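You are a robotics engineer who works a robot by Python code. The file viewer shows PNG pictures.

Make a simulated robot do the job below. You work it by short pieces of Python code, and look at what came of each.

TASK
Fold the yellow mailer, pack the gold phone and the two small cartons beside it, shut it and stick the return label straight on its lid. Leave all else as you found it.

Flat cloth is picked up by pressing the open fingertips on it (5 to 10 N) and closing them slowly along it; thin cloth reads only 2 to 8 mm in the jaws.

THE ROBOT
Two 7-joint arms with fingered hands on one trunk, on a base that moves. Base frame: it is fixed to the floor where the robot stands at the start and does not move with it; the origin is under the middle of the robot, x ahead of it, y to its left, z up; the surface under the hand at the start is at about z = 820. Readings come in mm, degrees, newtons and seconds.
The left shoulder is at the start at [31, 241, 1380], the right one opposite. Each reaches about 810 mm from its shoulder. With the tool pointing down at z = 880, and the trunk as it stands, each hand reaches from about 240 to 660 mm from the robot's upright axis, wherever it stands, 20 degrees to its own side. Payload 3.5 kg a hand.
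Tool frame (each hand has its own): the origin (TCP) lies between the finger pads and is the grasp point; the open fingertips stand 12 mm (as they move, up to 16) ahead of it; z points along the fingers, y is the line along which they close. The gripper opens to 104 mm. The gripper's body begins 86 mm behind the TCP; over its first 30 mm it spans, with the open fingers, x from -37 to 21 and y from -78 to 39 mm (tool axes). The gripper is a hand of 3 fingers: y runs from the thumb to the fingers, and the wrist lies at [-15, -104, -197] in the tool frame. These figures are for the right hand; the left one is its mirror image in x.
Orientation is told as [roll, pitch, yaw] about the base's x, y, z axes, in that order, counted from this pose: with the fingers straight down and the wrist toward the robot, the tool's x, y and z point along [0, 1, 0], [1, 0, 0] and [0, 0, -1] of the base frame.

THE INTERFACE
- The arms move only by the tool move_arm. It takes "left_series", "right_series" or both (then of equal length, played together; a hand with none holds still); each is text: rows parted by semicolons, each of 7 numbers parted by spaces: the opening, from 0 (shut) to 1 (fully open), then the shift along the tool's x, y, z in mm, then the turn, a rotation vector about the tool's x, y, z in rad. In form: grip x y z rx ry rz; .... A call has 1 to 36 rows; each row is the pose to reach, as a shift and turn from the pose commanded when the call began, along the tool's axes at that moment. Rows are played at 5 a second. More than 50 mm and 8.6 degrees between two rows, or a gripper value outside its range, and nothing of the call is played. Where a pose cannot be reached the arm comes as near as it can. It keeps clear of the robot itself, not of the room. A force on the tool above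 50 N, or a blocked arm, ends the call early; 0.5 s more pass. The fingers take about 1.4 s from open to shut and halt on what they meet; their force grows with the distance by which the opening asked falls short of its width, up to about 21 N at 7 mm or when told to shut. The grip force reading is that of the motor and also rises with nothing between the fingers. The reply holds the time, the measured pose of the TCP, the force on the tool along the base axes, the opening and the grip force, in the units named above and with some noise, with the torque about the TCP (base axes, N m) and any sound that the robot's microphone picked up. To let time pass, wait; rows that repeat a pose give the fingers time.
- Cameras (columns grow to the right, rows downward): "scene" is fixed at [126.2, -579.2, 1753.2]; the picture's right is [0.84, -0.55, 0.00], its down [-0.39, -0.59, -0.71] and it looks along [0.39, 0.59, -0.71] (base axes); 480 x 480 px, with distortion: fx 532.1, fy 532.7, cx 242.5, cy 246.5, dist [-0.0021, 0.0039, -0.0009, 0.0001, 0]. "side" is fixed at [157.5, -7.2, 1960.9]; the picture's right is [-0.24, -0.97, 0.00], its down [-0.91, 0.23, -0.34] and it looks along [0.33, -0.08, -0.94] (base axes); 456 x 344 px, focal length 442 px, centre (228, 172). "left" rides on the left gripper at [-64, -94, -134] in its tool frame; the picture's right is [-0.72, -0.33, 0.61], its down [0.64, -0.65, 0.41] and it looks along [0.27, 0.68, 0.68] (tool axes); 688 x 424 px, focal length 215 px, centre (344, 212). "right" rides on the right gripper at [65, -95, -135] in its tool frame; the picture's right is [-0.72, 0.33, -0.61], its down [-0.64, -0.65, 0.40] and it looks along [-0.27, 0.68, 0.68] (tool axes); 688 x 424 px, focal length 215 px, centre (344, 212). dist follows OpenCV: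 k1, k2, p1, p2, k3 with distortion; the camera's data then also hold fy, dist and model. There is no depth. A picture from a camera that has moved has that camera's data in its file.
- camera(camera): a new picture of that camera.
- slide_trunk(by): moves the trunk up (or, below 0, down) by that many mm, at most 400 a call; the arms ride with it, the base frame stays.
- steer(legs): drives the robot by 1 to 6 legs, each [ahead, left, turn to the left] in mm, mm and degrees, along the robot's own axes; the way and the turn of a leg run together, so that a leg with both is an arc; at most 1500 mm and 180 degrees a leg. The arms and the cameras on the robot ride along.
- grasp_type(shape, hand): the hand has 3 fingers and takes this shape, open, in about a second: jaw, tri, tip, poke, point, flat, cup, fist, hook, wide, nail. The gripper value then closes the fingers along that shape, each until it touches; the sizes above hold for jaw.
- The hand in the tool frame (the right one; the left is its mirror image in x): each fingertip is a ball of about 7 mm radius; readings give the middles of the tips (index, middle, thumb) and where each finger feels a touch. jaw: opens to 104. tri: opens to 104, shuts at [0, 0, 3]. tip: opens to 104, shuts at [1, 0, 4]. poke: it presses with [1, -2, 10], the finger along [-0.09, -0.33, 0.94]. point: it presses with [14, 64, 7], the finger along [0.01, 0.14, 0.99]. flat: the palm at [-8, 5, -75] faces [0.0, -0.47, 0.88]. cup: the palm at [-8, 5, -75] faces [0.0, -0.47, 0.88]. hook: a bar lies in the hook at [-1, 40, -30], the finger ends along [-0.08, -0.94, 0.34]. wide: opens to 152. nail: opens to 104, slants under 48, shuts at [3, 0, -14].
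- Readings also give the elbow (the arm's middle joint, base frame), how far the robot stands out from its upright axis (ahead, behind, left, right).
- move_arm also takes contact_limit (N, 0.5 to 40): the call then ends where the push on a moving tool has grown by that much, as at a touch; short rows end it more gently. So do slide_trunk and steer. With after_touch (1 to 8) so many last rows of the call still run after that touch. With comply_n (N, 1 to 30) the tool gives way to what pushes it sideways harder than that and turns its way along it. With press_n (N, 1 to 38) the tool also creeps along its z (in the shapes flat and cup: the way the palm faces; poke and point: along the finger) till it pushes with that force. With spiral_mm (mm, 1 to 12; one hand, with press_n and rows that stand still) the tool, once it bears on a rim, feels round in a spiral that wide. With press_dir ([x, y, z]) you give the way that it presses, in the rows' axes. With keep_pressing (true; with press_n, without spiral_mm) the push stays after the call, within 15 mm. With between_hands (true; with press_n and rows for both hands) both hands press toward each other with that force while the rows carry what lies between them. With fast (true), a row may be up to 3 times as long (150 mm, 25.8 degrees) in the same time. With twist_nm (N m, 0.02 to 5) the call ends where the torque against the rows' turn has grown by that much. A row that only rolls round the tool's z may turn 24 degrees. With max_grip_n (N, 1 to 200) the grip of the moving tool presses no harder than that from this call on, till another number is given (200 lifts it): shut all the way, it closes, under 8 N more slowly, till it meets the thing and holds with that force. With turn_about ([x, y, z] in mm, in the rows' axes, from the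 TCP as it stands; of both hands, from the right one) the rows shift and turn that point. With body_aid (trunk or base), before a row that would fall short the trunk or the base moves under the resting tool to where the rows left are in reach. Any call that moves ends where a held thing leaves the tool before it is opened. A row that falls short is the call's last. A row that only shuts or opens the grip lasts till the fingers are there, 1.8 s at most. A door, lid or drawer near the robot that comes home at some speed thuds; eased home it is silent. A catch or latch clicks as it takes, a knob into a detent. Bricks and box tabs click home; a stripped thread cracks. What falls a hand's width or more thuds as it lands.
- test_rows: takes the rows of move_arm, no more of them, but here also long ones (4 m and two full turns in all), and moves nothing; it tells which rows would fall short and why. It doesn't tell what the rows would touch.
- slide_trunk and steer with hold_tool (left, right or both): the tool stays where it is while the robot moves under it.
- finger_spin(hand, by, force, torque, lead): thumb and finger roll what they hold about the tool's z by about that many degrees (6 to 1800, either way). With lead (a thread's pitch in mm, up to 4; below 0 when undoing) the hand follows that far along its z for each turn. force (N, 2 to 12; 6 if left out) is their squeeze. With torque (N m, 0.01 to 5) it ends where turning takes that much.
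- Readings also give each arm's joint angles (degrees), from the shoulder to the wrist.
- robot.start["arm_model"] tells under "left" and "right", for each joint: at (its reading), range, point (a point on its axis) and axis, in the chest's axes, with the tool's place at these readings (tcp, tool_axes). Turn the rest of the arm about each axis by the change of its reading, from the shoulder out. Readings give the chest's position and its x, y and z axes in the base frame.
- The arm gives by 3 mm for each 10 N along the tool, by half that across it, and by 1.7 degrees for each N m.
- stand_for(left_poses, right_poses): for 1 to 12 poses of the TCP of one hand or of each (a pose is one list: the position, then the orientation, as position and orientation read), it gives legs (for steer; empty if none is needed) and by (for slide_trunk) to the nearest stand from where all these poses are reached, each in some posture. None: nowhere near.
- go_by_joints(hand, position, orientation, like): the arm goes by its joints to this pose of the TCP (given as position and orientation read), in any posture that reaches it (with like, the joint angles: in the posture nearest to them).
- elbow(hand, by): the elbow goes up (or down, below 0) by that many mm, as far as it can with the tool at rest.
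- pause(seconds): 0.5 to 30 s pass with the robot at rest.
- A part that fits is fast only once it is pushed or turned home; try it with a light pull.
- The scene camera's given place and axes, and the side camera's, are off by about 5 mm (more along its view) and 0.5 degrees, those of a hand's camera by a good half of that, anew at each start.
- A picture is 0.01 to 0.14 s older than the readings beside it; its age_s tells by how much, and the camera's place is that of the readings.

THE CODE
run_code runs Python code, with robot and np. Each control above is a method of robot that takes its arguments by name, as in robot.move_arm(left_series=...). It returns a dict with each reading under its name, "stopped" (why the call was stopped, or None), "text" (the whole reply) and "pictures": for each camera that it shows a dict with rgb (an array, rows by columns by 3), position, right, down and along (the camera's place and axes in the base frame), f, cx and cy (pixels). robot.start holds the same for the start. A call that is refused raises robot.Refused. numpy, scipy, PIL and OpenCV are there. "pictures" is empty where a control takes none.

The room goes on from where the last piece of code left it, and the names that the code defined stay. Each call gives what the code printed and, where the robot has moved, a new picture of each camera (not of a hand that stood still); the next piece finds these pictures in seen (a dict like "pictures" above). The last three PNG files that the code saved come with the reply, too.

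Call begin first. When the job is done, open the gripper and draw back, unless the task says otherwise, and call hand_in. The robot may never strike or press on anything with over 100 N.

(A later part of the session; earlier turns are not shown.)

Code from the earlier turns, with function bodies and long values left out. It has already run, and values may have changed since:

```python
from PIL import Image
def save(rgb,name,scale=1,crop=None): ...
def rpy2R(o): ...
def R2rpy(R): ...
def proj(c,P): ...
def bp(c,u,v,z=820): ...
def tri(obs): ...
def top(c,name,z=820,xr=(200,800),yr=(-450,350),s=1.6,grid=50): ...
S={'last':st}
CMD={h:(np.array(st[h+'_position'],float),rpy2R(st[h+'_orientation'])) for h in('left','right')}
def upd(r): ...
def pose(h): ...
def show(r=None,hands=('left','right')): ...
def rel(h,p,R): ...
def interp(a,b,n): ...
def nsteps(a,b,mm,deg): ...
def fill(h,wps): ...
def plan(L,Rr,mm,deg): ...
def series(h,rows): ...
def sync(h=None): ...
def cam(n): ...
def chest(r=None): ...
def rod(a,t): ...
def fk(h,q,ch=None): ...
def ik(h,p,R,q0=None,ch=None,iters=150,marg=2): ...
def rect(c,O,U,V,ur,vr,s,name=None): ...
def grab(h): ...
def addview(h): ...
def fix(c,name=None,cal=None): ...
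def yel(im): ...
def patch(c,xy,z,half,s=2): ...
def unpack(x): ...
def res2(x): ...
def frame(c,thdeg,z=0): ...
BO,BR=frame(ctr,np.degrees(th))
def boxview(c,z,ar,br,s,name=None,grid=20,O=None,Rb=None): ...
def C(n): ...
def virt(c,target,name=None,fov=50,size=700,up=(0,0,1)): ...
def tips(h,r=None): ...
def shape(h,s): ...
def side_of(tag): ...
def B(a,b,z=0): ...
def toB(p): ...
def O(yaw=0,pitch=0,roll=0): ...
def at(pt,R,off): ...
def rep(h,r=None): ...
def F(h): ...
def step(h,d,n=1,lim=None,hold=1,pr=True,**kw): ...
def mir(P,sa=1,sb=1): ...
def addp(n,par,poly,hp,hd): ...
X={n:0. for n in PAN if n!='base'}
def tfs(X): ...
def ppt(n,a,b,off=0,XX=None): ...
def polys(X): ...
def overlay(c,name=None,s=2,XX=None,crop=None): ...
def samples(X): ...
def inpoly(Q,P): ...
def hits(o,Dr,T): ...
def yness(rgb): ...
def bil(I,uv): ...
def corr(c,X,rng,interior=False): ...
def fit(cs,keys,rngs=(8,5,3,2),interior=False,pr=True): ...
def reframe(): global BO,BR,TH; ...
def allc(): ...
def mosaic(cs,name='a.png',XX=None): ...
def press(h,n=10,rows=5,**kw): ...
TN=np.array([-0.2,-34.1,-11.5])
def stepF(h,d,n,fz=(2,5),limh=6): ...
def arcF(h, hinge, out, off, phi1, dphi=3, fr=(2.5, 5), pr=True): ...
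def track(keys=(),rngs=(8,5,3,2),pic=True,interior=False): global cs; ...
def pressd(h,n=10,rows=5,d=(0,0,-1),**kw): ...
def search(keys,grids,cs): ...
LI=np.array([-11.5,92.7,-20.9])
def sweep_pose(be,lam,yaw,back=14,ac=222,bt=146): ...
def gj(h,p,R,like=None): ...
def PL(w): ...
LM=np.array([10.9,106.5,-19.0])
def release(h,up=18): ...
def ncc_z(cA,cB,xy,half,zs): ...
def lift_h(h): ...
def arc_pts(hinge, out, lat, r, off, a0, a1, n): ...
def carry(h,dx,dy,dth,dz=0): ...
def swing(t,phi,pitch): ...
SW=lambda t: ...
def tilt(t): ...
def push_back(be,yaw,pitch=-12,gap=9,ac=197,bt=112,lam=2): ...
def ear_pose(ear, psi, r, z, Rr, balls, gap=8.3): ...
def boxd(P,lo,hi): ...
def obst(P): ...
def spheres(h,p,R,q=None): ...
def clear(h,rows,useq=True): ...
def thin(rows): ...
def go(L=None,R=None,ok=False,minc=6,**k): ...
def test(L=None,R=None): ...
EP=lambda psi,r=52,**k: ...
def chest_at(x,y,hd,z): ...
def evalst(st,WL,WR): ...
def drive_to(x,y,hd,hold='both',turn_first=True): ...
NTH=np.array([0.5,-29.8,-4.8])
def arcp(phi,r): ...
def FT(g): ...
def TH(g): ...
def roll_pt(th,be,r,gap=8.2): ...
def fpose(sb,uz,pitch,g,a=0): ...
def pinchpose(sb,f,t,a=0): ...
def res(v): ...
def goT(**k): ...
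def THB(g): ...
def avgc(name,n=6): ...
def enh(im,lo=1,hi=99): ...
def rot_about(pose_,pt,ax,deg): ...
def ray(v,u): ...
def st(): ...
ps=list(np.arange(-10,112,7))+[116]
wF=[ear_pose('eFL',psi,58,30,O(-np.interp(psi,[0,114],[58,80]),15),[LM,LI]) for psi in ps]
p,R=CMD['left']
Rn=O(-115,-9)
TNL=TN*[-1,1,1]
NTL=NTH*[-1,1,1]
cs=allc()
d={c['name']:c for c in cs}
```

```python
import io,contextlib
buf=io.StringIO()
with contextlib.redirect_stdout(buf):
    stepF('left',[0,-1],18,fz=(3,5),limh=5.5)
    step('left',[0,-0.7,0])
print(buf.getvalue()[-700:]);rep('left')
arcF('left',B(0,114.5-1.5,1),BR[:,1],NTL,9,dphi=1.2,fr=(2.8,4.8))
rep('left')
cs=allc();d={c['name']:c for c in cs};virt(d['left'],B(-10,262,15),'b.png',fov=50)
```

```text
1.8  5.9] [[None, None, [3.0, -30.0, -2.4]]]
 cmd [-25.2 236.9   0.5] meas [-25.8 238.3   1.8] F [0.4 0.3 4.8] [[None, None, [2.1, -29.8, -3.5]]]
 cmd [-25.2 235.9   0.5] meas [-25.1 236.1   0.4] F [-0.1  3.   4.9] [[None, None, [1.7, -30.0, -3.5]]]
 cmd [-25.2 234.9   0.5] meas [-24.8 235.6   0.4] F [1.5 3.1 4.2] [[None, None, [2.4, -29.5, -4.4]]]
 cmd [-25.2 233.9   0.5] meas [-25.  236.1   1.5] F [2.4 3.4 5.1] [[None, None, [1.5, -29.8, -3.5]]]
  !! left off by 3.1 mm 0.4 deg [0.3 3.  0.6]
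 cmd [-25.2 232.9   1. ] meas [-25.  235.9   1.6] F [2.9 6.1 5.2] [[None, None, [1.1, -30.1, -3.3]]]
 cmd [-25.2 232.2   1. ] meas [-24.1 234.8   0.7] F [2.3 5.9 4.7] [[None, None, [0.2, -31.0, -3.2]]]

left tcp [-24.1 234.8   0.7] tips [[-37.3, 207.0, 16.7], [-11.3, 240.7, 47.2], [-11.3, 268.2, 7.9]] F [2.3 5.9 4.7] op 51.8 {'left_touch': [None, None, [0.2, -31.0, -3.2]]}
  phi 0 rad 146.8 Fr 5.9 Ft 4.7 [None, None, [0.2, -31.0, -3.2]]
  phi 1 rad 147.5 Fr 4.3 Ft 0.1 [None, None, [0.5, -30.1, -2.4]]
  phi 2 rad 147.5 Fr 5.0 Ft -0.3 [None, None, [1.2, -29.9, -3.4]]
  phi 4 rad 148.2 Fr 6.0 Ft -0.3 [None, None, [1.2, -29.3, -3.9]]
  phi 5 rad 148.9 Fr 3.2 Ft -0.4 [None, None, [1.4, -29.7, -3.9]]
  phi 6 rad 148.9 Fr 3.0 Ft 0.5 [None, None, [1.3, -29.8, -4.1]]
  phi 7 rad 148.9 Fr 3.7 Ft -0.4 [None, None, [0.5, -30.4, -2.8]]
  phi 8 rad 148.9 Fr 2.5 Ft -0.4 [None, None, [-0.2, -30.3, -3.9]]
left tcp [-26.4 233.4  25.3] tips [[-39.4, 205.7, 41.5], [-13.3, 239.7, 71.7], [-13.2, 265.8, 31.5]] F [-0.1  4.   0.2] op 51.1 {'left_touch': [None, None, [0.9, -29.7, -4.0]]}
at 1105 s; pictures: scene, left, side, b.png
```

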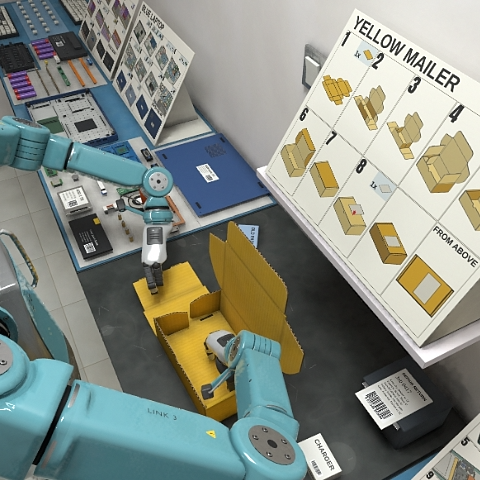

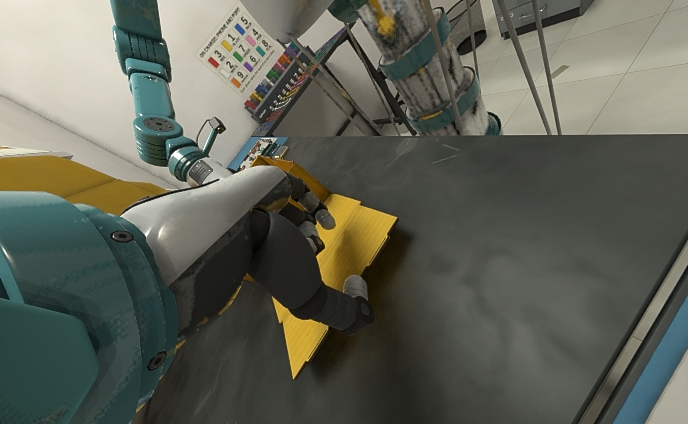

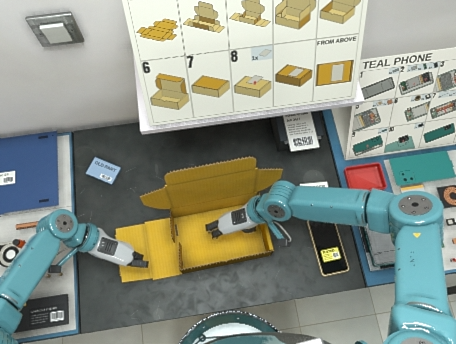

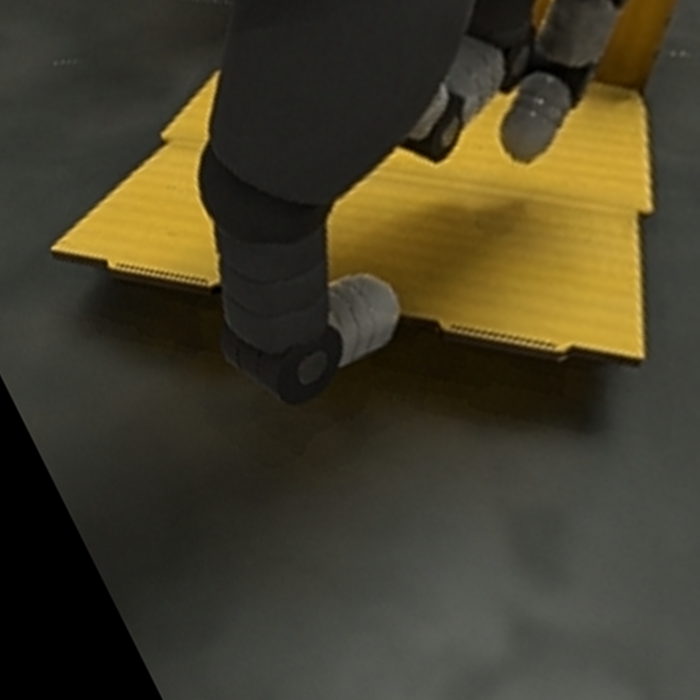

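```python
buf=io.StringIO()
with contextlib.redirect_stdout(buf):
    arcF('left',B(0,113,1),BR[:,1],NTL,32,dphi=1.5,fr=(2.0,3.8))
    arcF('left',B(0,113,1),BR[:,1],NTL,64,dphi=2,fr=(1.5,3.2))
print(buf.getvalue()[-400:]);rep('left')
upd(robot.pause(seconds=5))
p,R=CMD['left'];q=toB(p+R@NTL);r0=np.hypot(q[1]-113,q[2]-1);print(q,r0);hg=B(q[0],113,1)
def arcp(phi,r): return hg+BR[:,1]*r*np.cos(np.radians(phi))+[0,0,r*np.sin(np.radians(phi))]
go(L=[(arcp(f,r)-R@NTL,) for f,r in[(56,r0+2),(48,r0+5),(42,r0+10),(42,r0+36)]],quiet=True,mm=12,hold=2)
go(L=[(B(-10,275,135),O(-92,0))],quiet=True,hold=2)
cs=allc();X.update(sideL=30,stripL=5,inL=7);fit(cs,['x','y','th','sideL','inL'],(15,12,8,5,3,2));fit(cs,['front','back','lid','eFL','eBL'],(3,2));mosaic(cs)
```

```text
-0.2 [None, None, [1.2, -30.2, -4.4]]
  phi 19 rad 148.2 Fr 2.8 Ft -0.2 [None, None, [1.1, -30.6, -2.7]]
  phi 20 rad 148.2 Fr 3.4 Ft -0.8 [None, None, [1.3, -30.9, -3.5]]
  phi 22 rad 148.2 Fr 2.3 Ft -1.4 [None, None, [0.9, -30.3, -2.9]]
  phi 23 rad 148.2 Fr 2.3 Ft -1.1 [None, None, [1.0, -30.3, -2.7]]
lost at 24.621527884367552
  phi 25 rad 148.2 Fr 0.0 Ft -0.0 None
lost at 26.621527884367556

left tcp [-26.9 218.   66.3] tips [[-40.0, 190.4, 82.6], [-13.8, 224.3, 112.7], [-12.2, 250.6, 73.2]] F [0.  0.  0.6] op 52.4 {}
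[-12.9 244.9  67.1] 147.49678863332744
fit {'x': 394.9, 'y': -53.9, 'th': -2.7, 'sideL': 0.3, 'inL': -3.1} [246, 226, 230, 115] med 0.39
fit {'front': 89.6, 'back': 87.1, 'lid': -1.6, 'eFL': 98.3, 'eBL': 83.8} [244, 227, 225, 114] med 0.36
at 1121 s; pictures: scene, left, side, a.png
```

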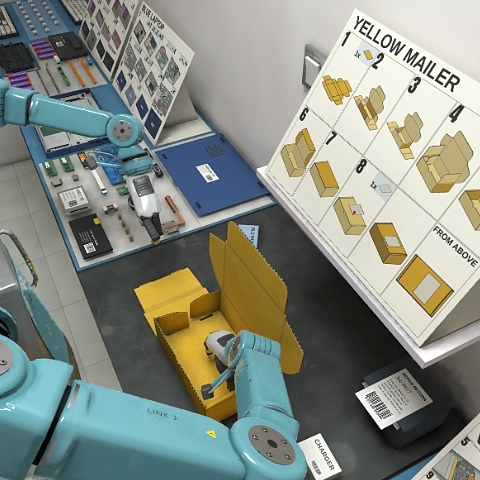

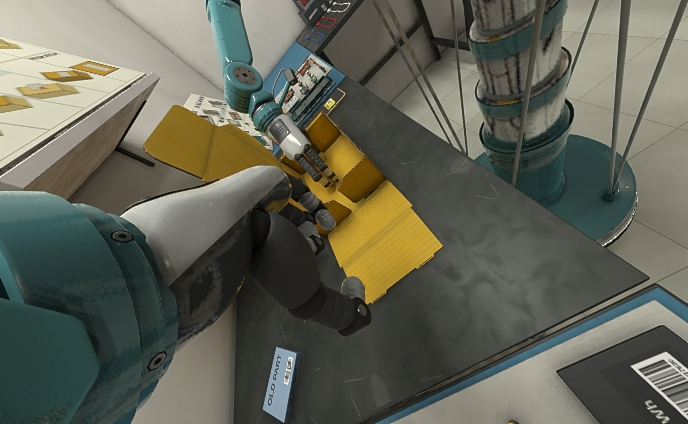

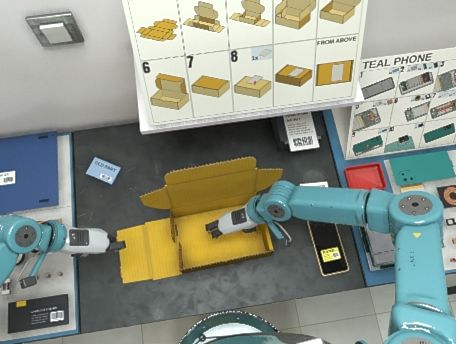

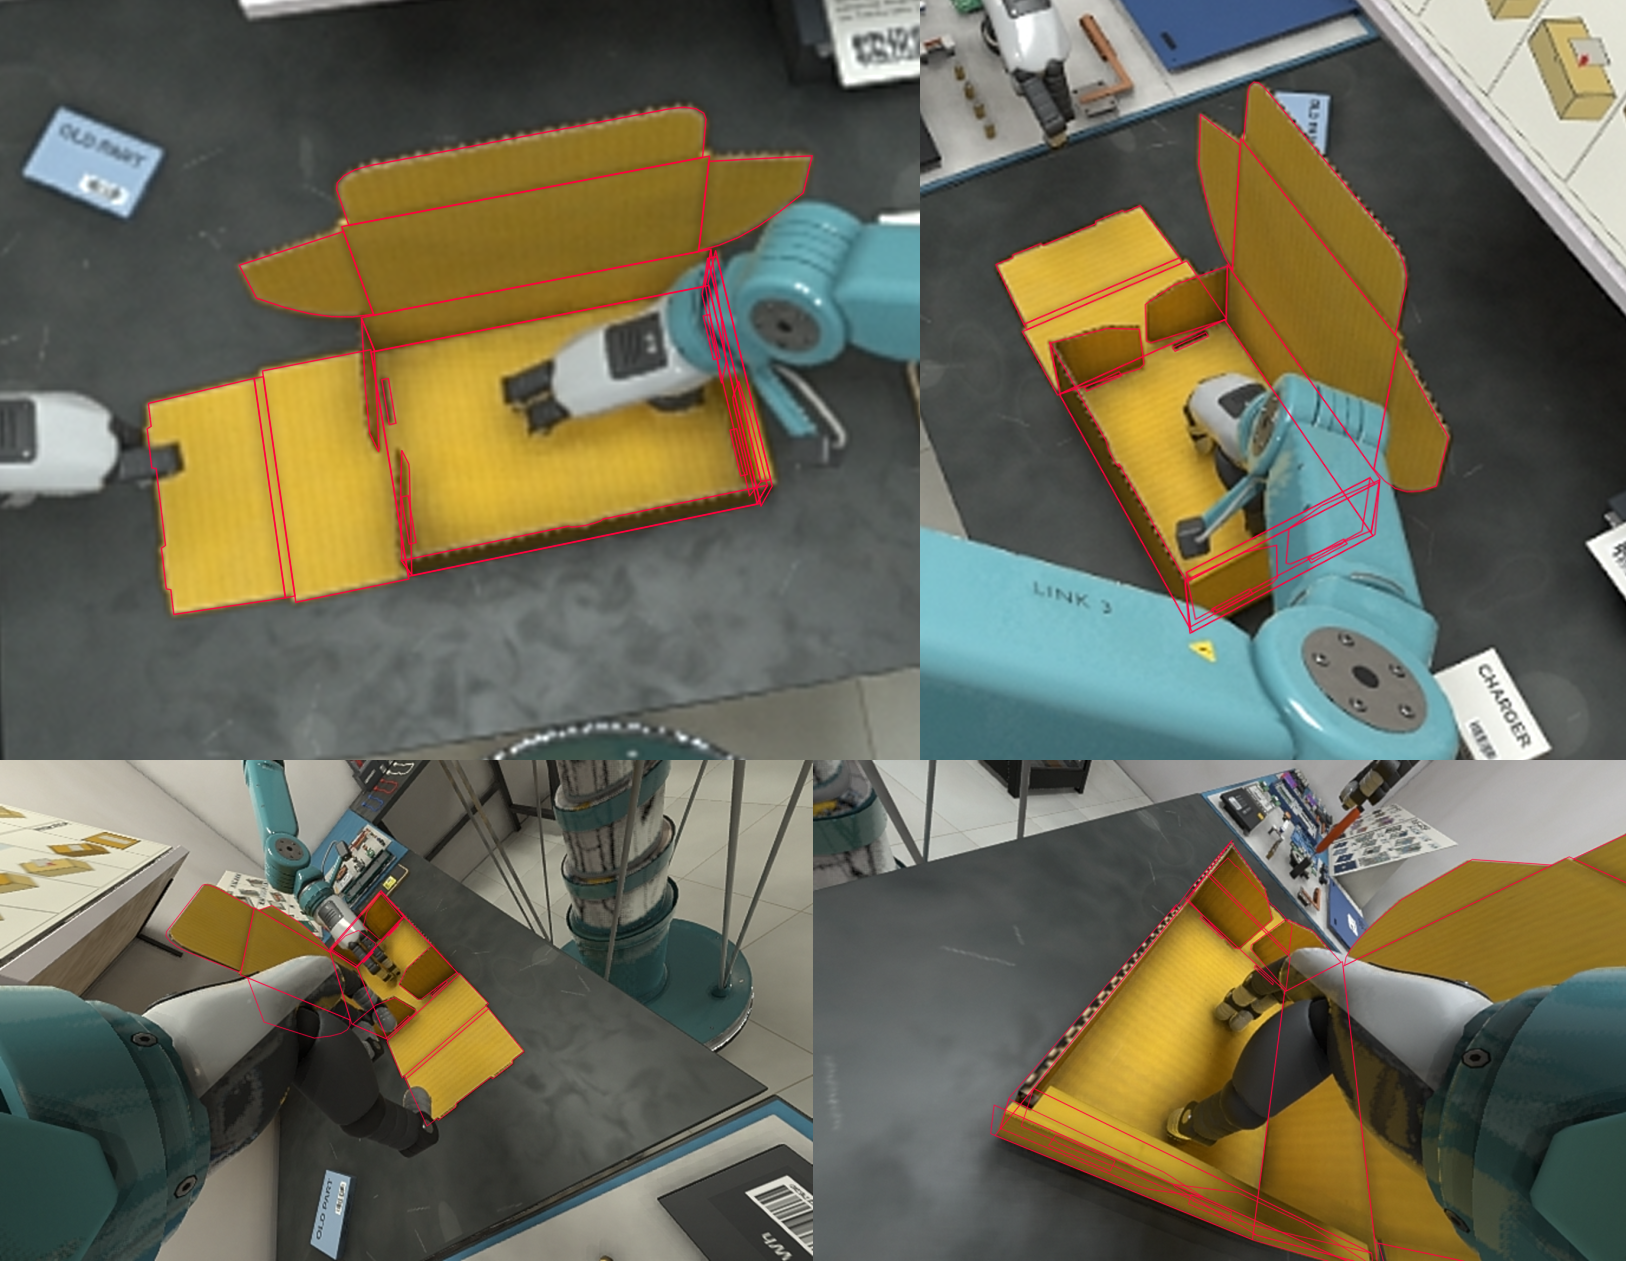

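```python
X.update(sideL=0,stripL=0,inL=0);reframe()
Rn=O(-115,-11)
go(L=[(at(B(-5,274,50),Rn,TNL),Rn,0.5),(at(B(-5,274,11),Rn,TNL),Rn,0.5)],quiet=True,hold=2)
buf=io.StringIO()
with contextlib.redirect_stdout(buf):
    r=step('left',[0,0,-1],12,lim=4)
    stepF('left',[0,-1],18,fz=(4,6),limh=7.5)
print(buf.getvalue()[-800:]);rep('left')
for i in range(5):
    step('left',[0,-0.2,1.2])
rep('left');rep('right')
```

```text
!! left off by 3.8 mm 0.4 deg [-2.9 -1.7 -1.8]
[None, None, [1.9, -31.4, -4.1]]]
 cmd [-20.3 236.8   0.7] meas [-20.8 235.9   1.4] F [1.2 0.1 2.5] [[None, None, [0.9, -33.0, -3.4]]]
 cmd [-20.3 235.8   0.2] meas [-20.5 235.6   1.4] F [1.4 2.6 7.1] [[None, None, [0.1, -31.8, -4.2]]]
 cmd [-20.3 234.8   0.7] meas [-20.3 235.5   2.2] F [0.6 3.2 6.3] [[None, None, [0.8, -30.5, -2.8]]]
 cmd [-20.3 233.8   1.2] meas [-21.  235.5   2.1] F [-0.7  3.9  5.6] [[None, None, [1.3, -30.2, -4.1]]]
 cmd [-20.3 232.8   1.2] meas [-21.1 235.4   1.6] F [-0.5  3.9  6.8] [[None, None, [1.1, -30.9, -3.8]]]
 cmd [-20.3 231.8   1.7] meas [-20.2 234.4   2.7] F [-0.3  6.3  6. ] [[None, None, [0.9, -31.1, -4.1]]]
  !! left off by 4.0 mm 0.3 deg [-0.1  3.9  0.8]
 cmd [-20.3 230.8   1.7] meas [-20.6 234.7   2.5] F [0.4 7.6 6. ] [[None, None, [-0.2, -30.5, -5.2]]]

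left tcp [-20.6 234.7   2.5] tips [[-33.4, 207.4, 19.6], [-7.0, 242.1, 48.6], [-6.6, 268.4, 8.1]] F [0.4 7.6 6. ] op 51.8 {'left_touch': [None, None, [-0.2, -30.5, -5.2]]}
  !! left off by 3.6 mm 0.3 deg [-0.5  3.5 -0.2]
 cmd [-20.3 230.6   2.9] meas [-20.9 234.    2.7] F [0.2 7.6 3.9] [[None, None, [0.4, -30.6, -5.6]]]
  !! left off by 3.6 mm 0.3 deg [-0.7  3.4 -0.9]
 cmd [-20.3 230.4   4.1] meas [-21.1 233.7   3.2] F [0.4 7.3 1.1] [[None, None, [0.7, -30.9, -5.4]]]
  !! left off by 4.1 mm 0.2 deg [-0.9  3.6 -1.6]
 cmd [-20.3 230.2   5.3] meas [-21.3 233.7   3.7] F [ 1.8  6.5 -0.5] [[None, None, [-0.6, -30.7, -5.3]]]
  !! left off by 4.8 mm 0.2 deg [-1.4  4.  -2.3]
 cmd [-20.3 230.    6.5] meas [-21.8 233.9   4.2] F [0.7 7.3 0.9] [[None, None, [-0.7, -30.5, -5.7]]]
  !! left off by 5.5 mm 0.2 deg [-2.1  3.9 -3.2]
 cmd [-20.3 229.8   7.7] meas [-22.5 233.6   4.5] F [ 0.2  6.7 -0.1] [[None, None, [-0.8, -29.2, -6.5]]]
left tcp [-22.5 233.6   4.5] tips [[-35.4, 206.4, 21.7], [-8.8, 241.1, 50.5], [-9.5, 266.3, 11.0]] F [ 0.2  6.7 -0.1] op 51.0 {'left_touch': [None, None, [-0.8, -29.2, -6.5]]}
right tcp [  1.5 -33.3  13.7] tips [[-0.5, 12.1, 9.5], [15.4, 11.3, 10.2], [-1.5, -82.2, 11.9]] F [-0.6 -2.1 16. ] op 75.6 {'right_touch': [[10.2, 49.0, 11.1], [-9.3, 45.0, 11.0], [3.3, -53.5, 10.1]]}
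at 1135 s; pictures: scene, left, side
```

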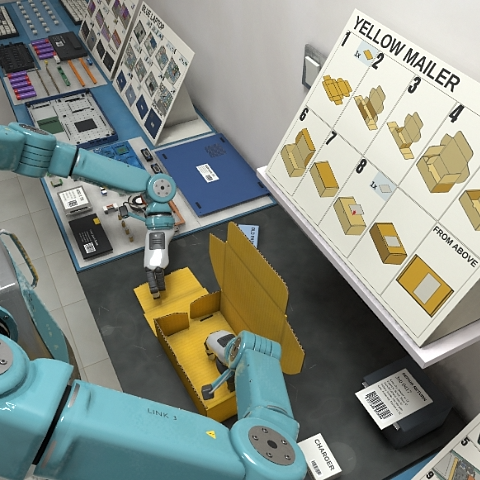

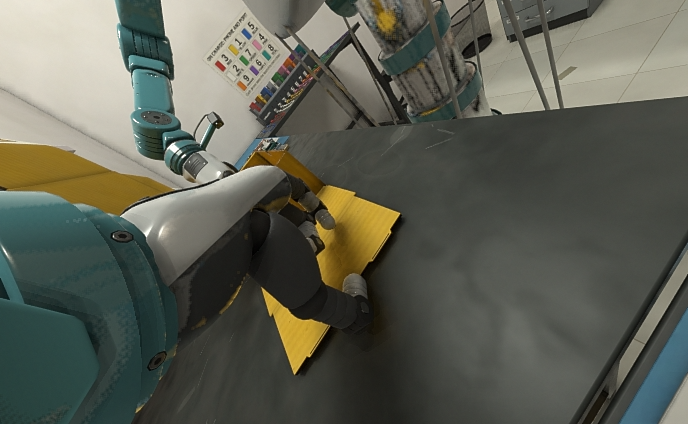

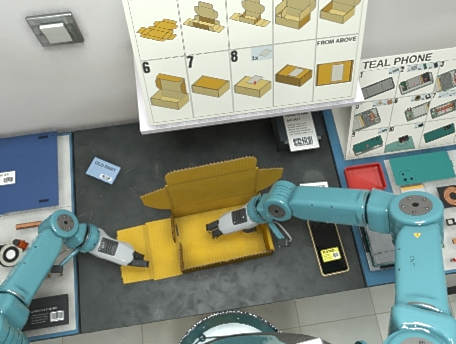

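```python
buf=io.StringIO()
with contextlib.redirect_stdout(buf):
    arcF('left',B(0,113,1),BR[:,1],NTL,32,dphi=1.5,fr=(2.5,4.2))
    if 'lost' not in buf.getvalue(): arcF('left',B(0,113,1),BR[:,1],NTL,64,dphi=2,fr=(1.8,3.4))
print(buf.getvalue()[-400:]);rep('left')
if 'lost' not in buf.getvalue():
    upd(robot.pause(seconds=5))
    p,R=CMD['left'];q=toB(p+R@NTL);r0=np.hypot(q[1]-113,q[2]-1);print(q,r0);hg=B(q[0],113,1)
    go(L=[(arcp(f,r)-R@NTL,) for f,r in[(56,r0+2),(48,r0+5),(42,r0+10),(42,r0+36)]],quiet=True,mm=12,hold=2)
    go(L=[(B(-10,275,135),O(-92,0))],quiet=True,hold=2)
cs=allc();X.update(sideL=30,stripL=5,inL=7);fit(cs,['x','y','th','sideL','inL'],(15,12,8,5,3,2));fit(cs,['front','back','lid','eFL','eBL'],(3,2));mosaic(cs)
```

```text
phi 52 rad 140.9 Fr 2.2 Ft -0.0 [None, None, [0.4, -30.1, -5.4]]
  phi 54 rad 140.9 Fr 2.6 Ft -1.2 [None, None, [0.9, -29.9, -5.3]]
  phi 56 rad 140.9 Fr 1.9 Ft -0.4 [None, None, [1.3, -30.0, -4.9]]
  phi 58 rad 140.9 Fr 1.1 Ft -1.5 [None, None, [1.5, -30.0, -5.0]]
  phi 60 rad 140.2 Fr 2.0 Ft -0.3 [None, None, [0.3, -29.7, -4.8]]
  phi 62 rad 140.2 Fr 1.2 Ft -0.9 [None, None, [1.2, -29.0, -6.0]]

left tcp [-23.9 145.8 128.1] tips [[-36.9, 118.7, 145.4], [-10.3, 153.5, 174.1], [-10.9, 179.4, 133.0]] F [0.4 1.5 1.5] op 52.3 {'left_touch': [None, None, [0.9, -29.1, -7.1]]}
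[ -8.  173.6 126.7] 139.52591958183976
  !! left off by 3.3 mm 0.1 deg [-2.7  0.7 -1.7]
fit {'x': 394.8, 'y': -55.4, 'th': -2.5, 'sideL': 30.0, 'inL': 10.5} [243, 224, 216, 107] med 0.43
fit {'front': 88.1, 'back': 88.0, 'lid': -2.9, 'eFL': 100.2, 'eBL': 87.2} [249, 223, 198, 111] med 0.41
at 1167 s; pictures: scene, left, side, a.png
```

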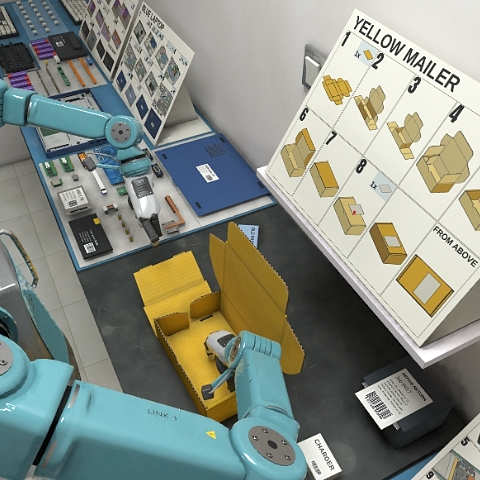

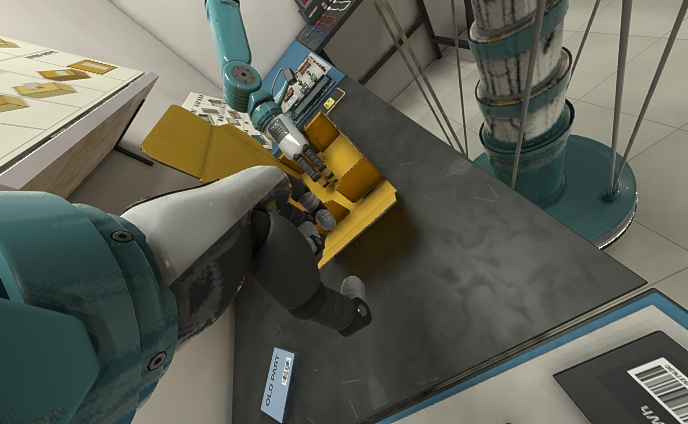

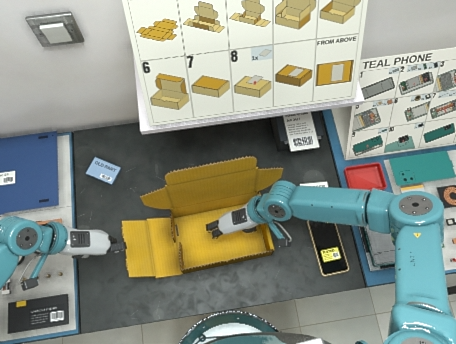

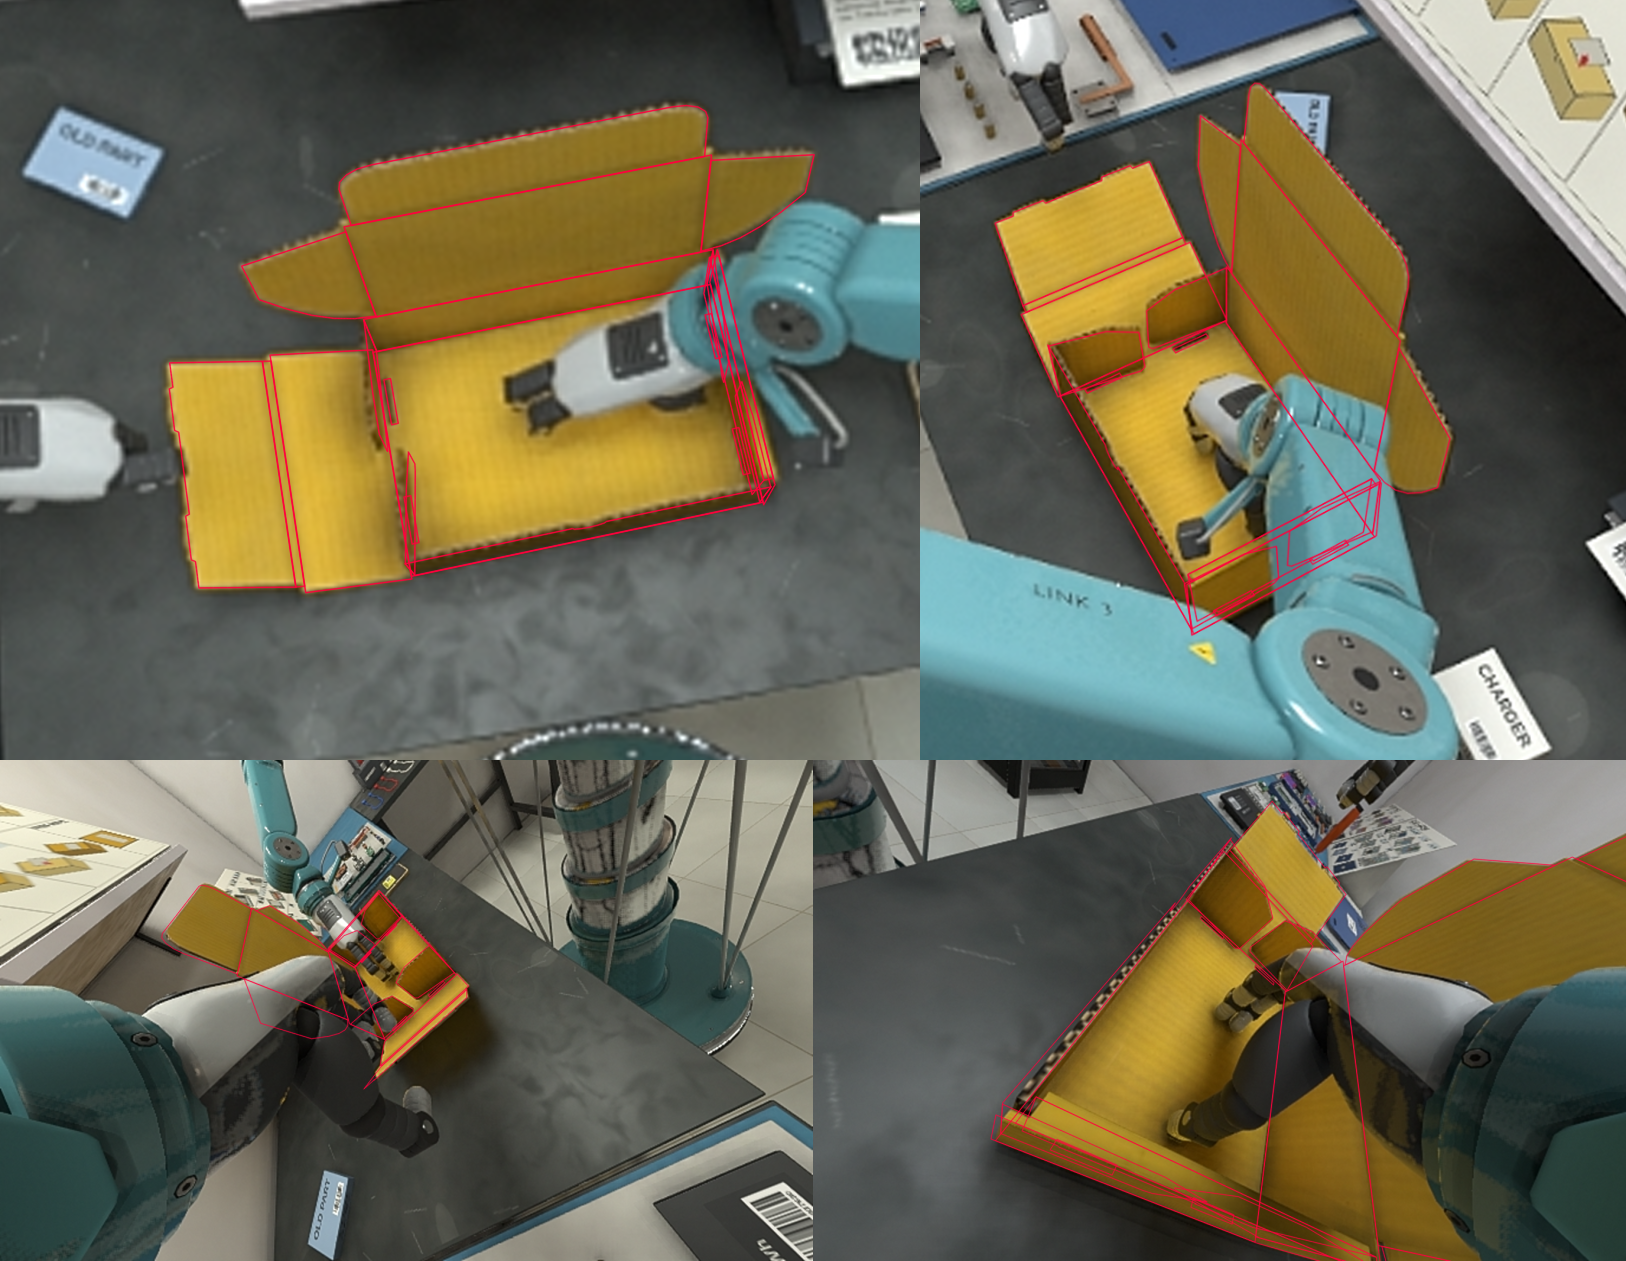

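```python
reframe()
go(L=[(B(-12,295,125),O(-90,-15))],quiet=True)
shape('left','jaw');sync('left')
go(L=[fpose(1,(145,110),-15,0.55,-12)],quiet=True,hold=4)
go(L=[fpose(1,(138,65),-15,0.55,-12)],quiet=True,hold=1);rep('left')
for th,be in[(31,15),(40,28),(52,33),(64,35),(76,35),(88,35)]:
    go(L=[fpose(1,roll_pt(th,be,48),-15,0.55,-8)],quiet=True,mm=10,hold=1);print(th,be,F('left'),S['last'].get('left_touch'))
upd(robot.pause(seconds=4))
cs=allc();X.update(sideL=89,stripL=17,inL=18);fit(cs,['sideL','inL','front','back','lid'],(8,5,3,2));mosaic(cs)
```

```text
!! left off by 4.1 mm 0.1 deg [-2.3 -0.1 -3.3]
left tcp [-12.4 287.9  58.4] tips [[-17.8, 252.3, 64.3], [-1.6, 252.3, 63.4], [-12.7, 321.5, 46.7]] F [-0.2  0.3  0. ] op 56.2 {}
31 15 [-0.4  0.6 -0.2] [None, [11.3, 64.9, -34.7], None]
40 28 [-0.3  0.8 -1. ] [None, [11.1, 61.0, -25.2], None]
52 33 [ 0.4  1.2 -1.1] [None, [10.6, 58.9, -18.6], None]
64 35 [-0.1  0.7 -0.7] [None, [10.6, 55.9, -5.1], None]
76 35 [-0.6  0.7 -0.8] [None, [11.1, 55.5, -4.2], None]
88 35 [0.4 1.3 0. ] [None, [12.0, 54.8, -1.7], None]
fit {'sideL': 88.2, 'inL': 20.4, 'front': 88.8, 'back': 85.9, 'lid': 0.0} [245, 207, 126, 106] med 0.34
at 1182 s; pictures: scene, left, side, a.png
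```

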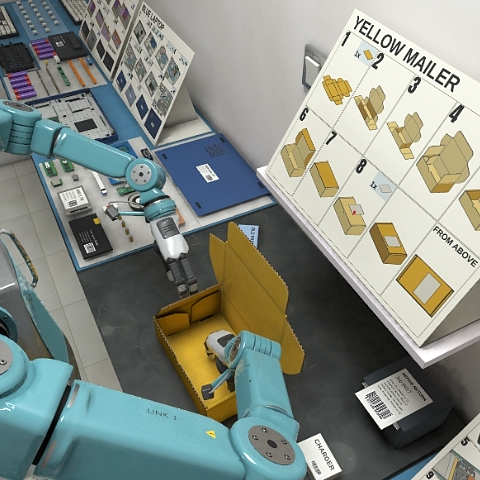

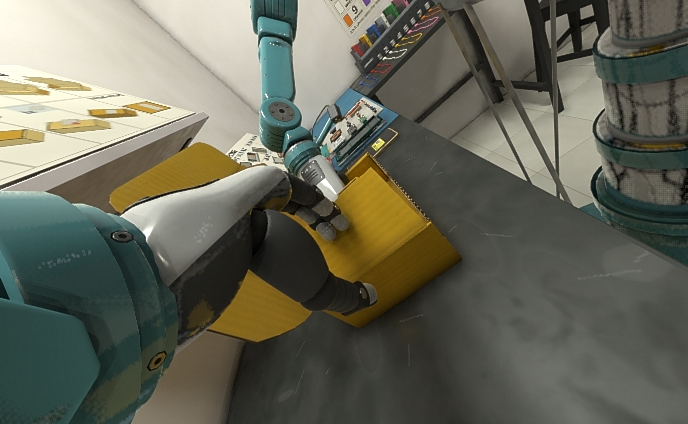

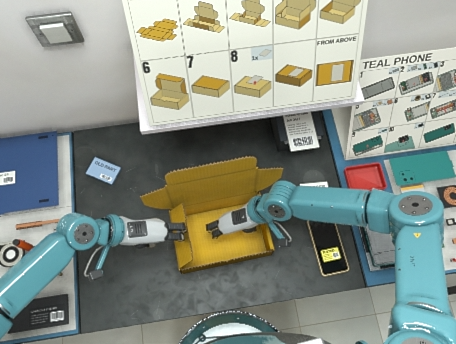

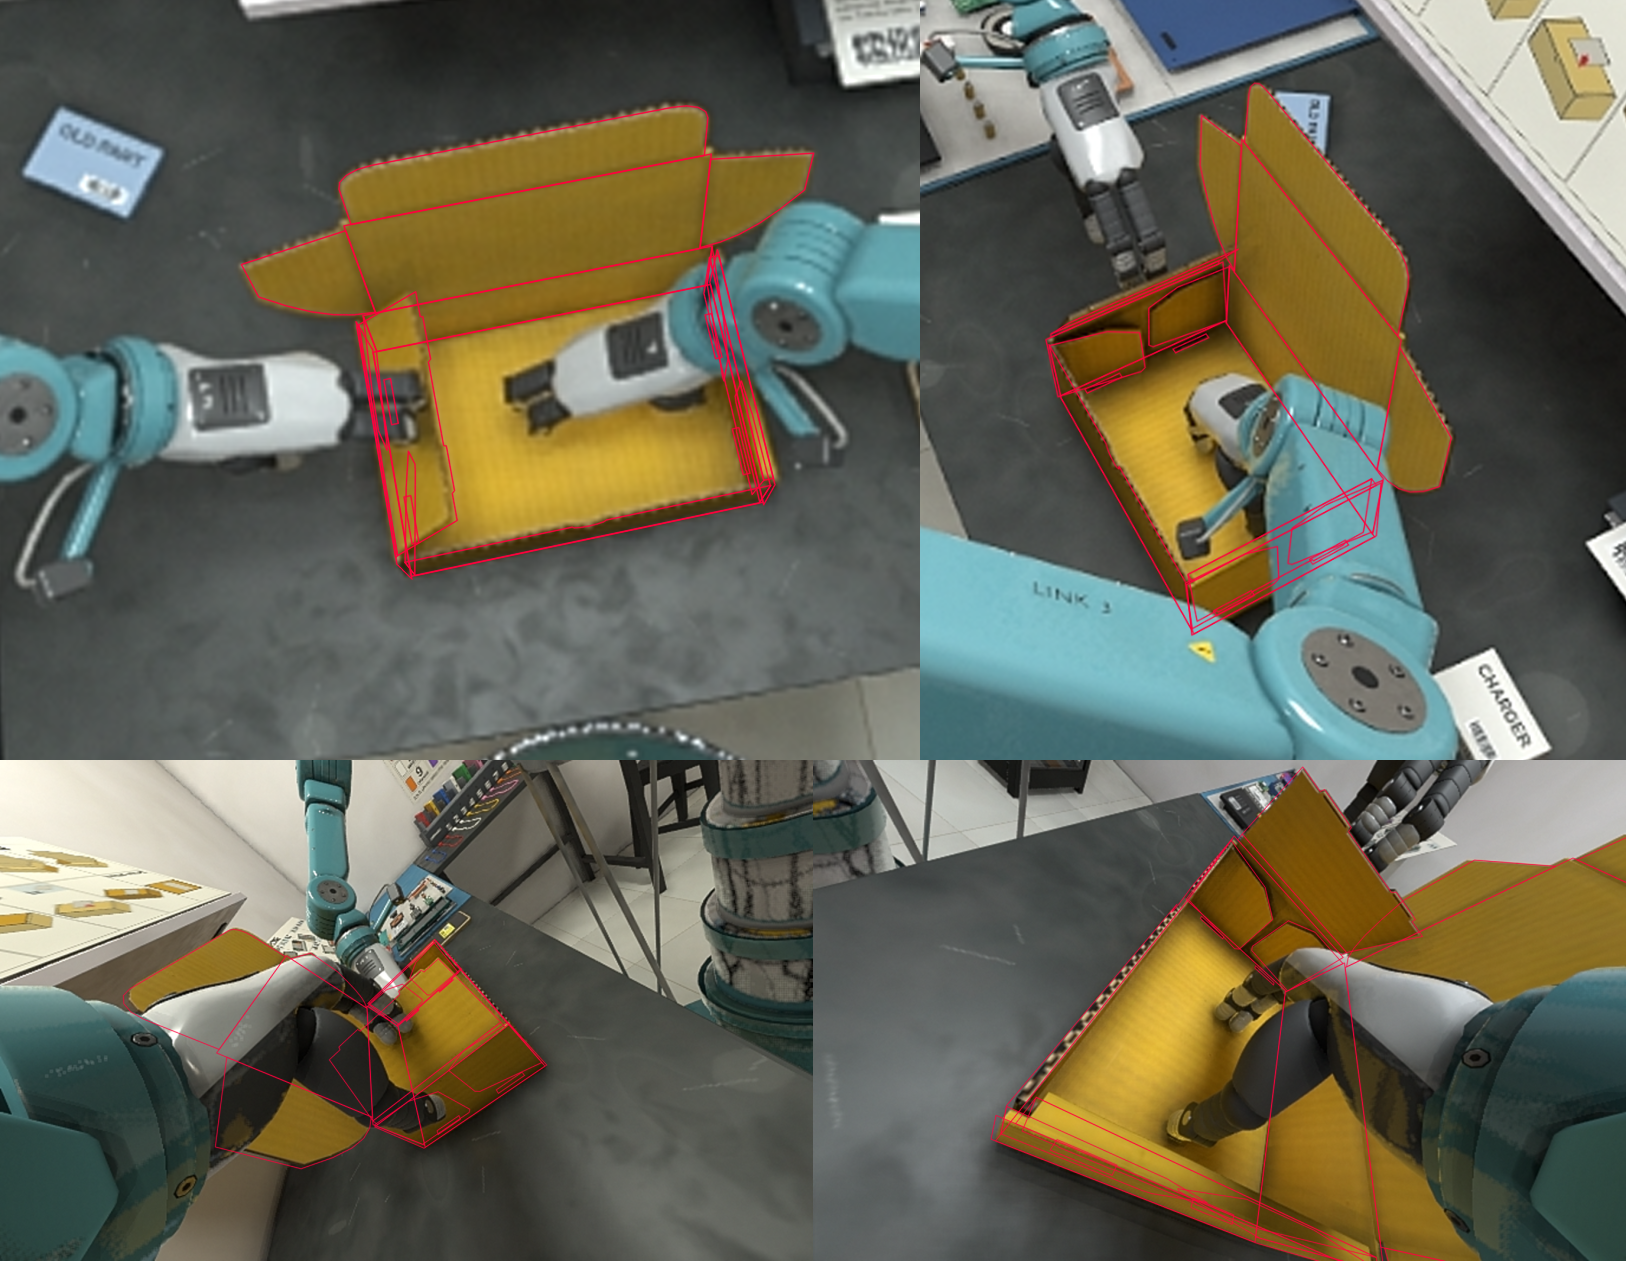

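```python
aa=-4
W=[fpose(1,roll_pt(91,48,45),-19,0.55,aa),fpose(1,roll_pt(91,60,44),-22,0.53,aa),fpose(1,roll_pt(91,74,44),-24,0.50,aa),
   pinchpose(1,roll_pt(90.5,90,45),(9.5,62),aa),pinchpose(1,roll_pt(90,104,47),(9,56),aa),pinchpose(1,roll_pt(90,118,49),(8.5,49),aa),pinchpose(1,roll_pt(90,130,51),(8.5,42),aa),
   pinchpose(1,roll_pt(90,142,53),(8.5,35),aa),pinchpose(1,roll_pt(90,152,55),(8.5,28),aa),pinchpose(1,roll_pt(90,161,56),(8.5,23),aa)]
for w in W:
    r=goT(L=[w],quiet=True,mm=6,hold=1);rep('left');print(r['left_finger_force'])
    if r['left_finger_force']>9 or F('left')[2]>10: break
cs=allc();d={c['name']:c for c in cs}
Image.fromarray(np.hstack([virt(avgc('right',3),B(-40,105,36),fov=24)['rgb'],virt(avgc('left',3),B(-60,110,70),fov=16)['rgb']])).save('b.png')
```

```text
left tcp [ -4.8 117.6 107.9] tips [[-11.2, 84.0, 116.1], [5.7, 82.9, 116.0], [-5.2, 150.3, 93.8]] F [-0.8  2.4  0.6] op 56.2 {'left_touch': [[-10.1, 36.1, 11.7], None, None]}
0.0
left tcp [ -2.7 109.9  98.3] tips [[-9.1, 76.8, 108.2], [8.6, 76.3, 107.2], [-3.0, 141.8, 82.6]] F [-1.7  2.3  1.7] op 55.1 {'left_touch': [[-9.8, 36.3, 12.1], [10.4, 33.8, 11.8], None]}
0.0
left tcp [ -3.4 100.2  89.5] tips [[-10.2, 67.6, 99.8], [8.0, 68.9, 100.0], [-3.7, 130.2, 72.8]] F [0.4 0.6 2.5] op 51.9 {'left_touch': [None, [7.5, 31.4, 11.3], None]}
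0.1
  !! left off by 3.8 mm 0.5 deg [ 1.4 -1.5  3.2]
left tcp [-2.6 93.8 80.1] tips [[-9.3, 62.1, 88.4], [8.3, 62.5, 87.9], [-1.9, 123.4, 65.4]] F [-0.8  2.2  1.9] op 49.7 {'left_touch': [None, [11.3, 30.9, 12.3], [-0.3, -26.4, 5.6]]}
0.0
left tcp [-3.2 92.9 69.9] tips [[-9.8, 60.5, 75.1], [7.6, 62.3, 74.6], [-2.7, 123.7, 58.1]] F [0.6 0.1 2.6] op 49.8 {'left_touch': [None, [10.7, 29.2, 11.7], [-0.2, -26.7, 4.7]]}
0.1
  !! left off by 4.1 mm 0.3 deg [0.9 0.9 3.9]
left tcp [-3.2 94.  62. ] tips [[-9.6, 65.9, 63.2], [7.9, 63.2, 64.6], [-3.1, 123.0, 53.7]] F [-0.6  2.   3.2] op 44.6 {'left_touch': [None, [11.1, 28.4, 12.1], [0.3, -24.3, 4.1]]}
1.7
left tcp [-4.  93.9 49.6] tips [[-10.4, 65.9, 49.0], [7.1, 63.0, 50.2], [-4.1, 124.7, 43.5]] F [0.8 1.1 3.2] op 44.3 {'left_touch': [[-6.2, 24.4, 7.6], [11.0, 27.8, 11.8], [0.4, -25.6, 4.1]]}
0.0
left tcp [-3.2 97.7 41.7] tips [[-9.9, 74.5, 39.3], [8.0, 72.1, 40.3], [-2.8, 123.5, 36.9]] F [-0.2  3.3  4.7] op 37.7 {'left_touch': [[-5.9, 19.9, 6.7], None, [0.5, -21.0, 2.9]]}
3.1
left tcp [ -3.4 100.3  34.5] tips [[-9.3, 80.3, 31.0], [7.6, 78.3, 31.6], [-3.3, 124.0, 30.9]] F [-0.6  4.   4. ] op 31.1 {'left_touch': [[-5.8, 15.4, 5.9], None, [0.1, -17.4, 3.2]]}
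2.3
  !! left off by 3.2 mm 0.2 deg [0.7 0.9 2.9]
left tcp [ -3.3 103.6  29.8] tips [[-9.1, 86.8, 27.4], [7.6, 85.8, 28.1], [-3.6, 121.8, 27.4]] F [-1.2  4.   6.8] op 26.7 {'left_touch': [[-5.8, 12.2, 5.0], [11.2, 12.1, 3.9], [0.1, -14.0, 2.0]]}
7.3
at 1193 s; pictures: scene, left, side, b.png
```

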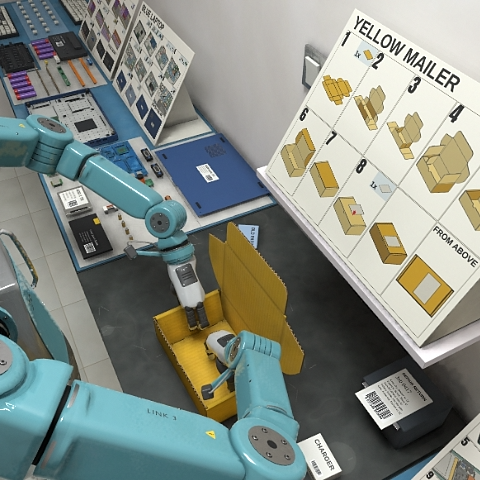

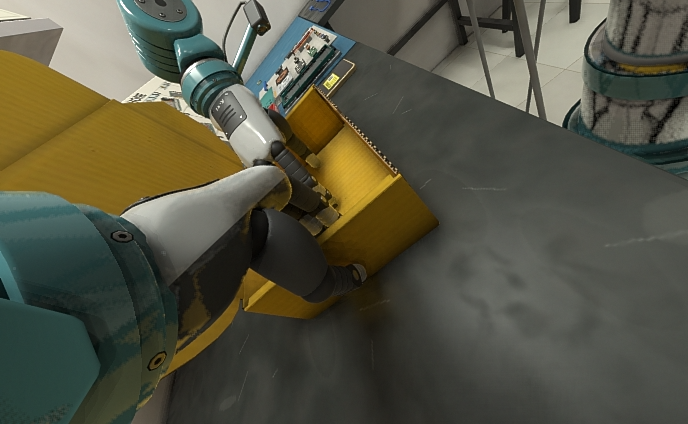

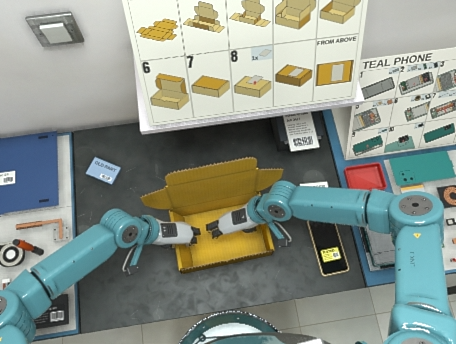

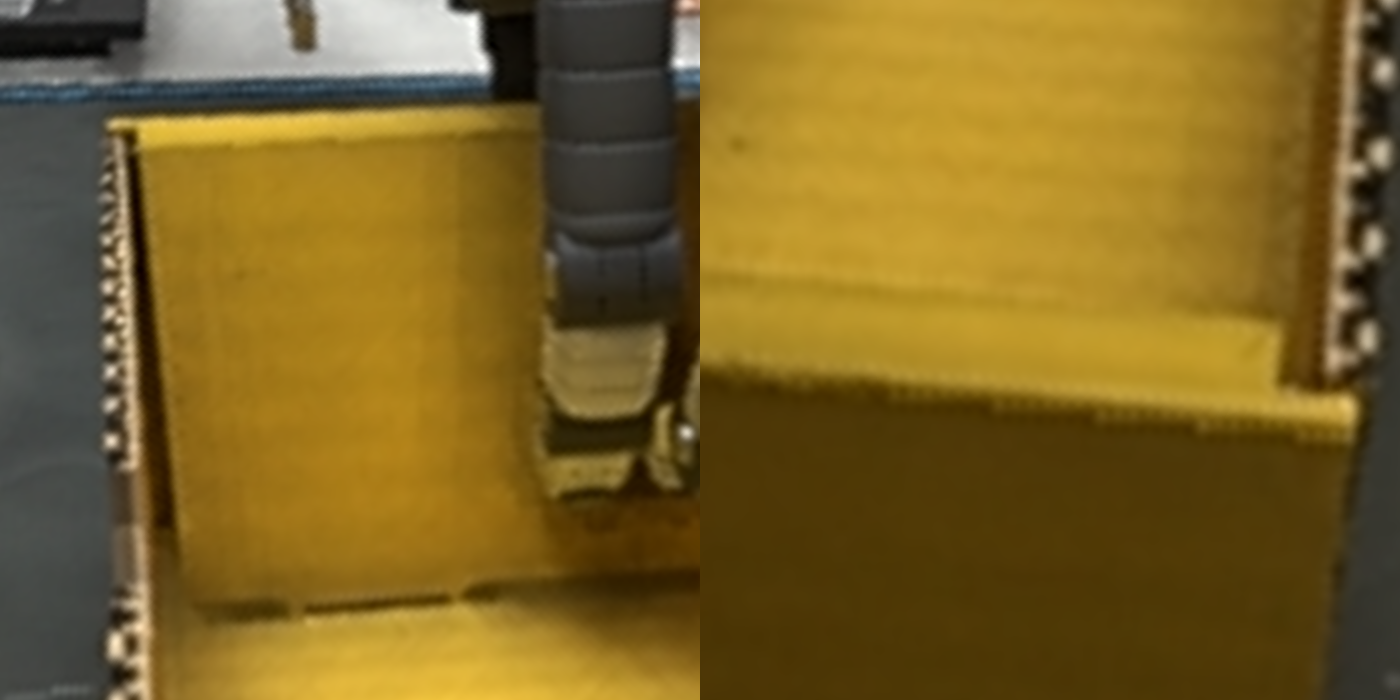

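```python
Rl=O(-90,0)
for g,b,z in[(0.2,105.5,29.5),(0.14,108,30),(0.09,110,30),(0.04,111,30),(0.0,111,30)]:
    r=goT(L=[(B(aa,b,z),Rl,g)],quiet=True,hold=3,max_grip_n=200);rep('left');print(r['left_finger_force'])
    if 'lick' in r['text']: break
Image.fromarray(np.hstack([virt(avgc('right',3),B(-40,105,36),fov=24)['rgb'],virt(avgc('left',3),B(-60,110,70),fov=16)['rgb']])).save('b.png')
```

```text
left tcp [ -3.7 105.2  31.3] tips [[-9.3, 89.2, 27.3], [8.0, 87.8, 28.5], [-3.7, 124.9, 27.8]] F [0.8 0.9 3.4] op 20.8 {'left_mean force': [0.24, 2.04, 2.47], 'left_touch': [[-6.0, 11.3, 4.7], [10.5, 10.5, 5.3], [-0.6, -13.0, 3.7]]}
4.8
left tcp [ -3.5 107.2  31.6] tips [[-9.1, 91.2, 27.6], [7.0, 91.4, 28.6], [-2.7, 124.5, 28.3]] F [ 0.7 -2.4  0. ] op 19.7 {'left_mean force': [0.78, -1.93, -0.28], 'left_touch': [[-6.5, 11.6, 4.7], [10.8, 12.6, 3.9], [-0.1, -12.1, 3.0]]}
16.0
left tcp [ -2.8 108.4  30.7] tips [[-10.4, 93.4, 26.8], [7.9, 91.9, 28.6], [-3.4, 122.6, 28.5]] F [ 1.7 -2.5  0.8] op 18.8 {'left_mean force': [1.35, -3.95, 0.09], 'left_touch': [[-7.6, 11.1, 5.5], [11.1, 10.6, 4.1], [0.1, -9.9, 2.0]]}
20.6
left tcp [ -2.5 108.9  30.6] tips [[-10.1, 93.9, 26.7], [8.4, 94.4, 28.5], [-1.8, 123.0, 27.8]] F [ 1.8 -3.7  0.3] op 18.5 {'left_mean force': [1.85, -4.4, 0.05], 'left_touch': [[-7.8, 10.3, 4.6], [11.1, 10.8, 3.5], [0.1, -9.0, 2.3]]}
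20.8
left tcp [ -2.6 109.4  30.4] tips [[-8.9, 94.5, 26.9], [8.4, 94.9, 28.3], [-1.8, 123.5, 27.6]] F [ 1.3 -3.2  0.7] op 18.0 {'left_mean force': [1.93, -3.87, -0.18], 'left_touch': [[-8.0, 10.4, 3.8], [11.7, 9.5, 3.7], [0.4, -8.6, 1.6]]}
21.6
at 1201 s; pictures: scene, left, side, b.png
```

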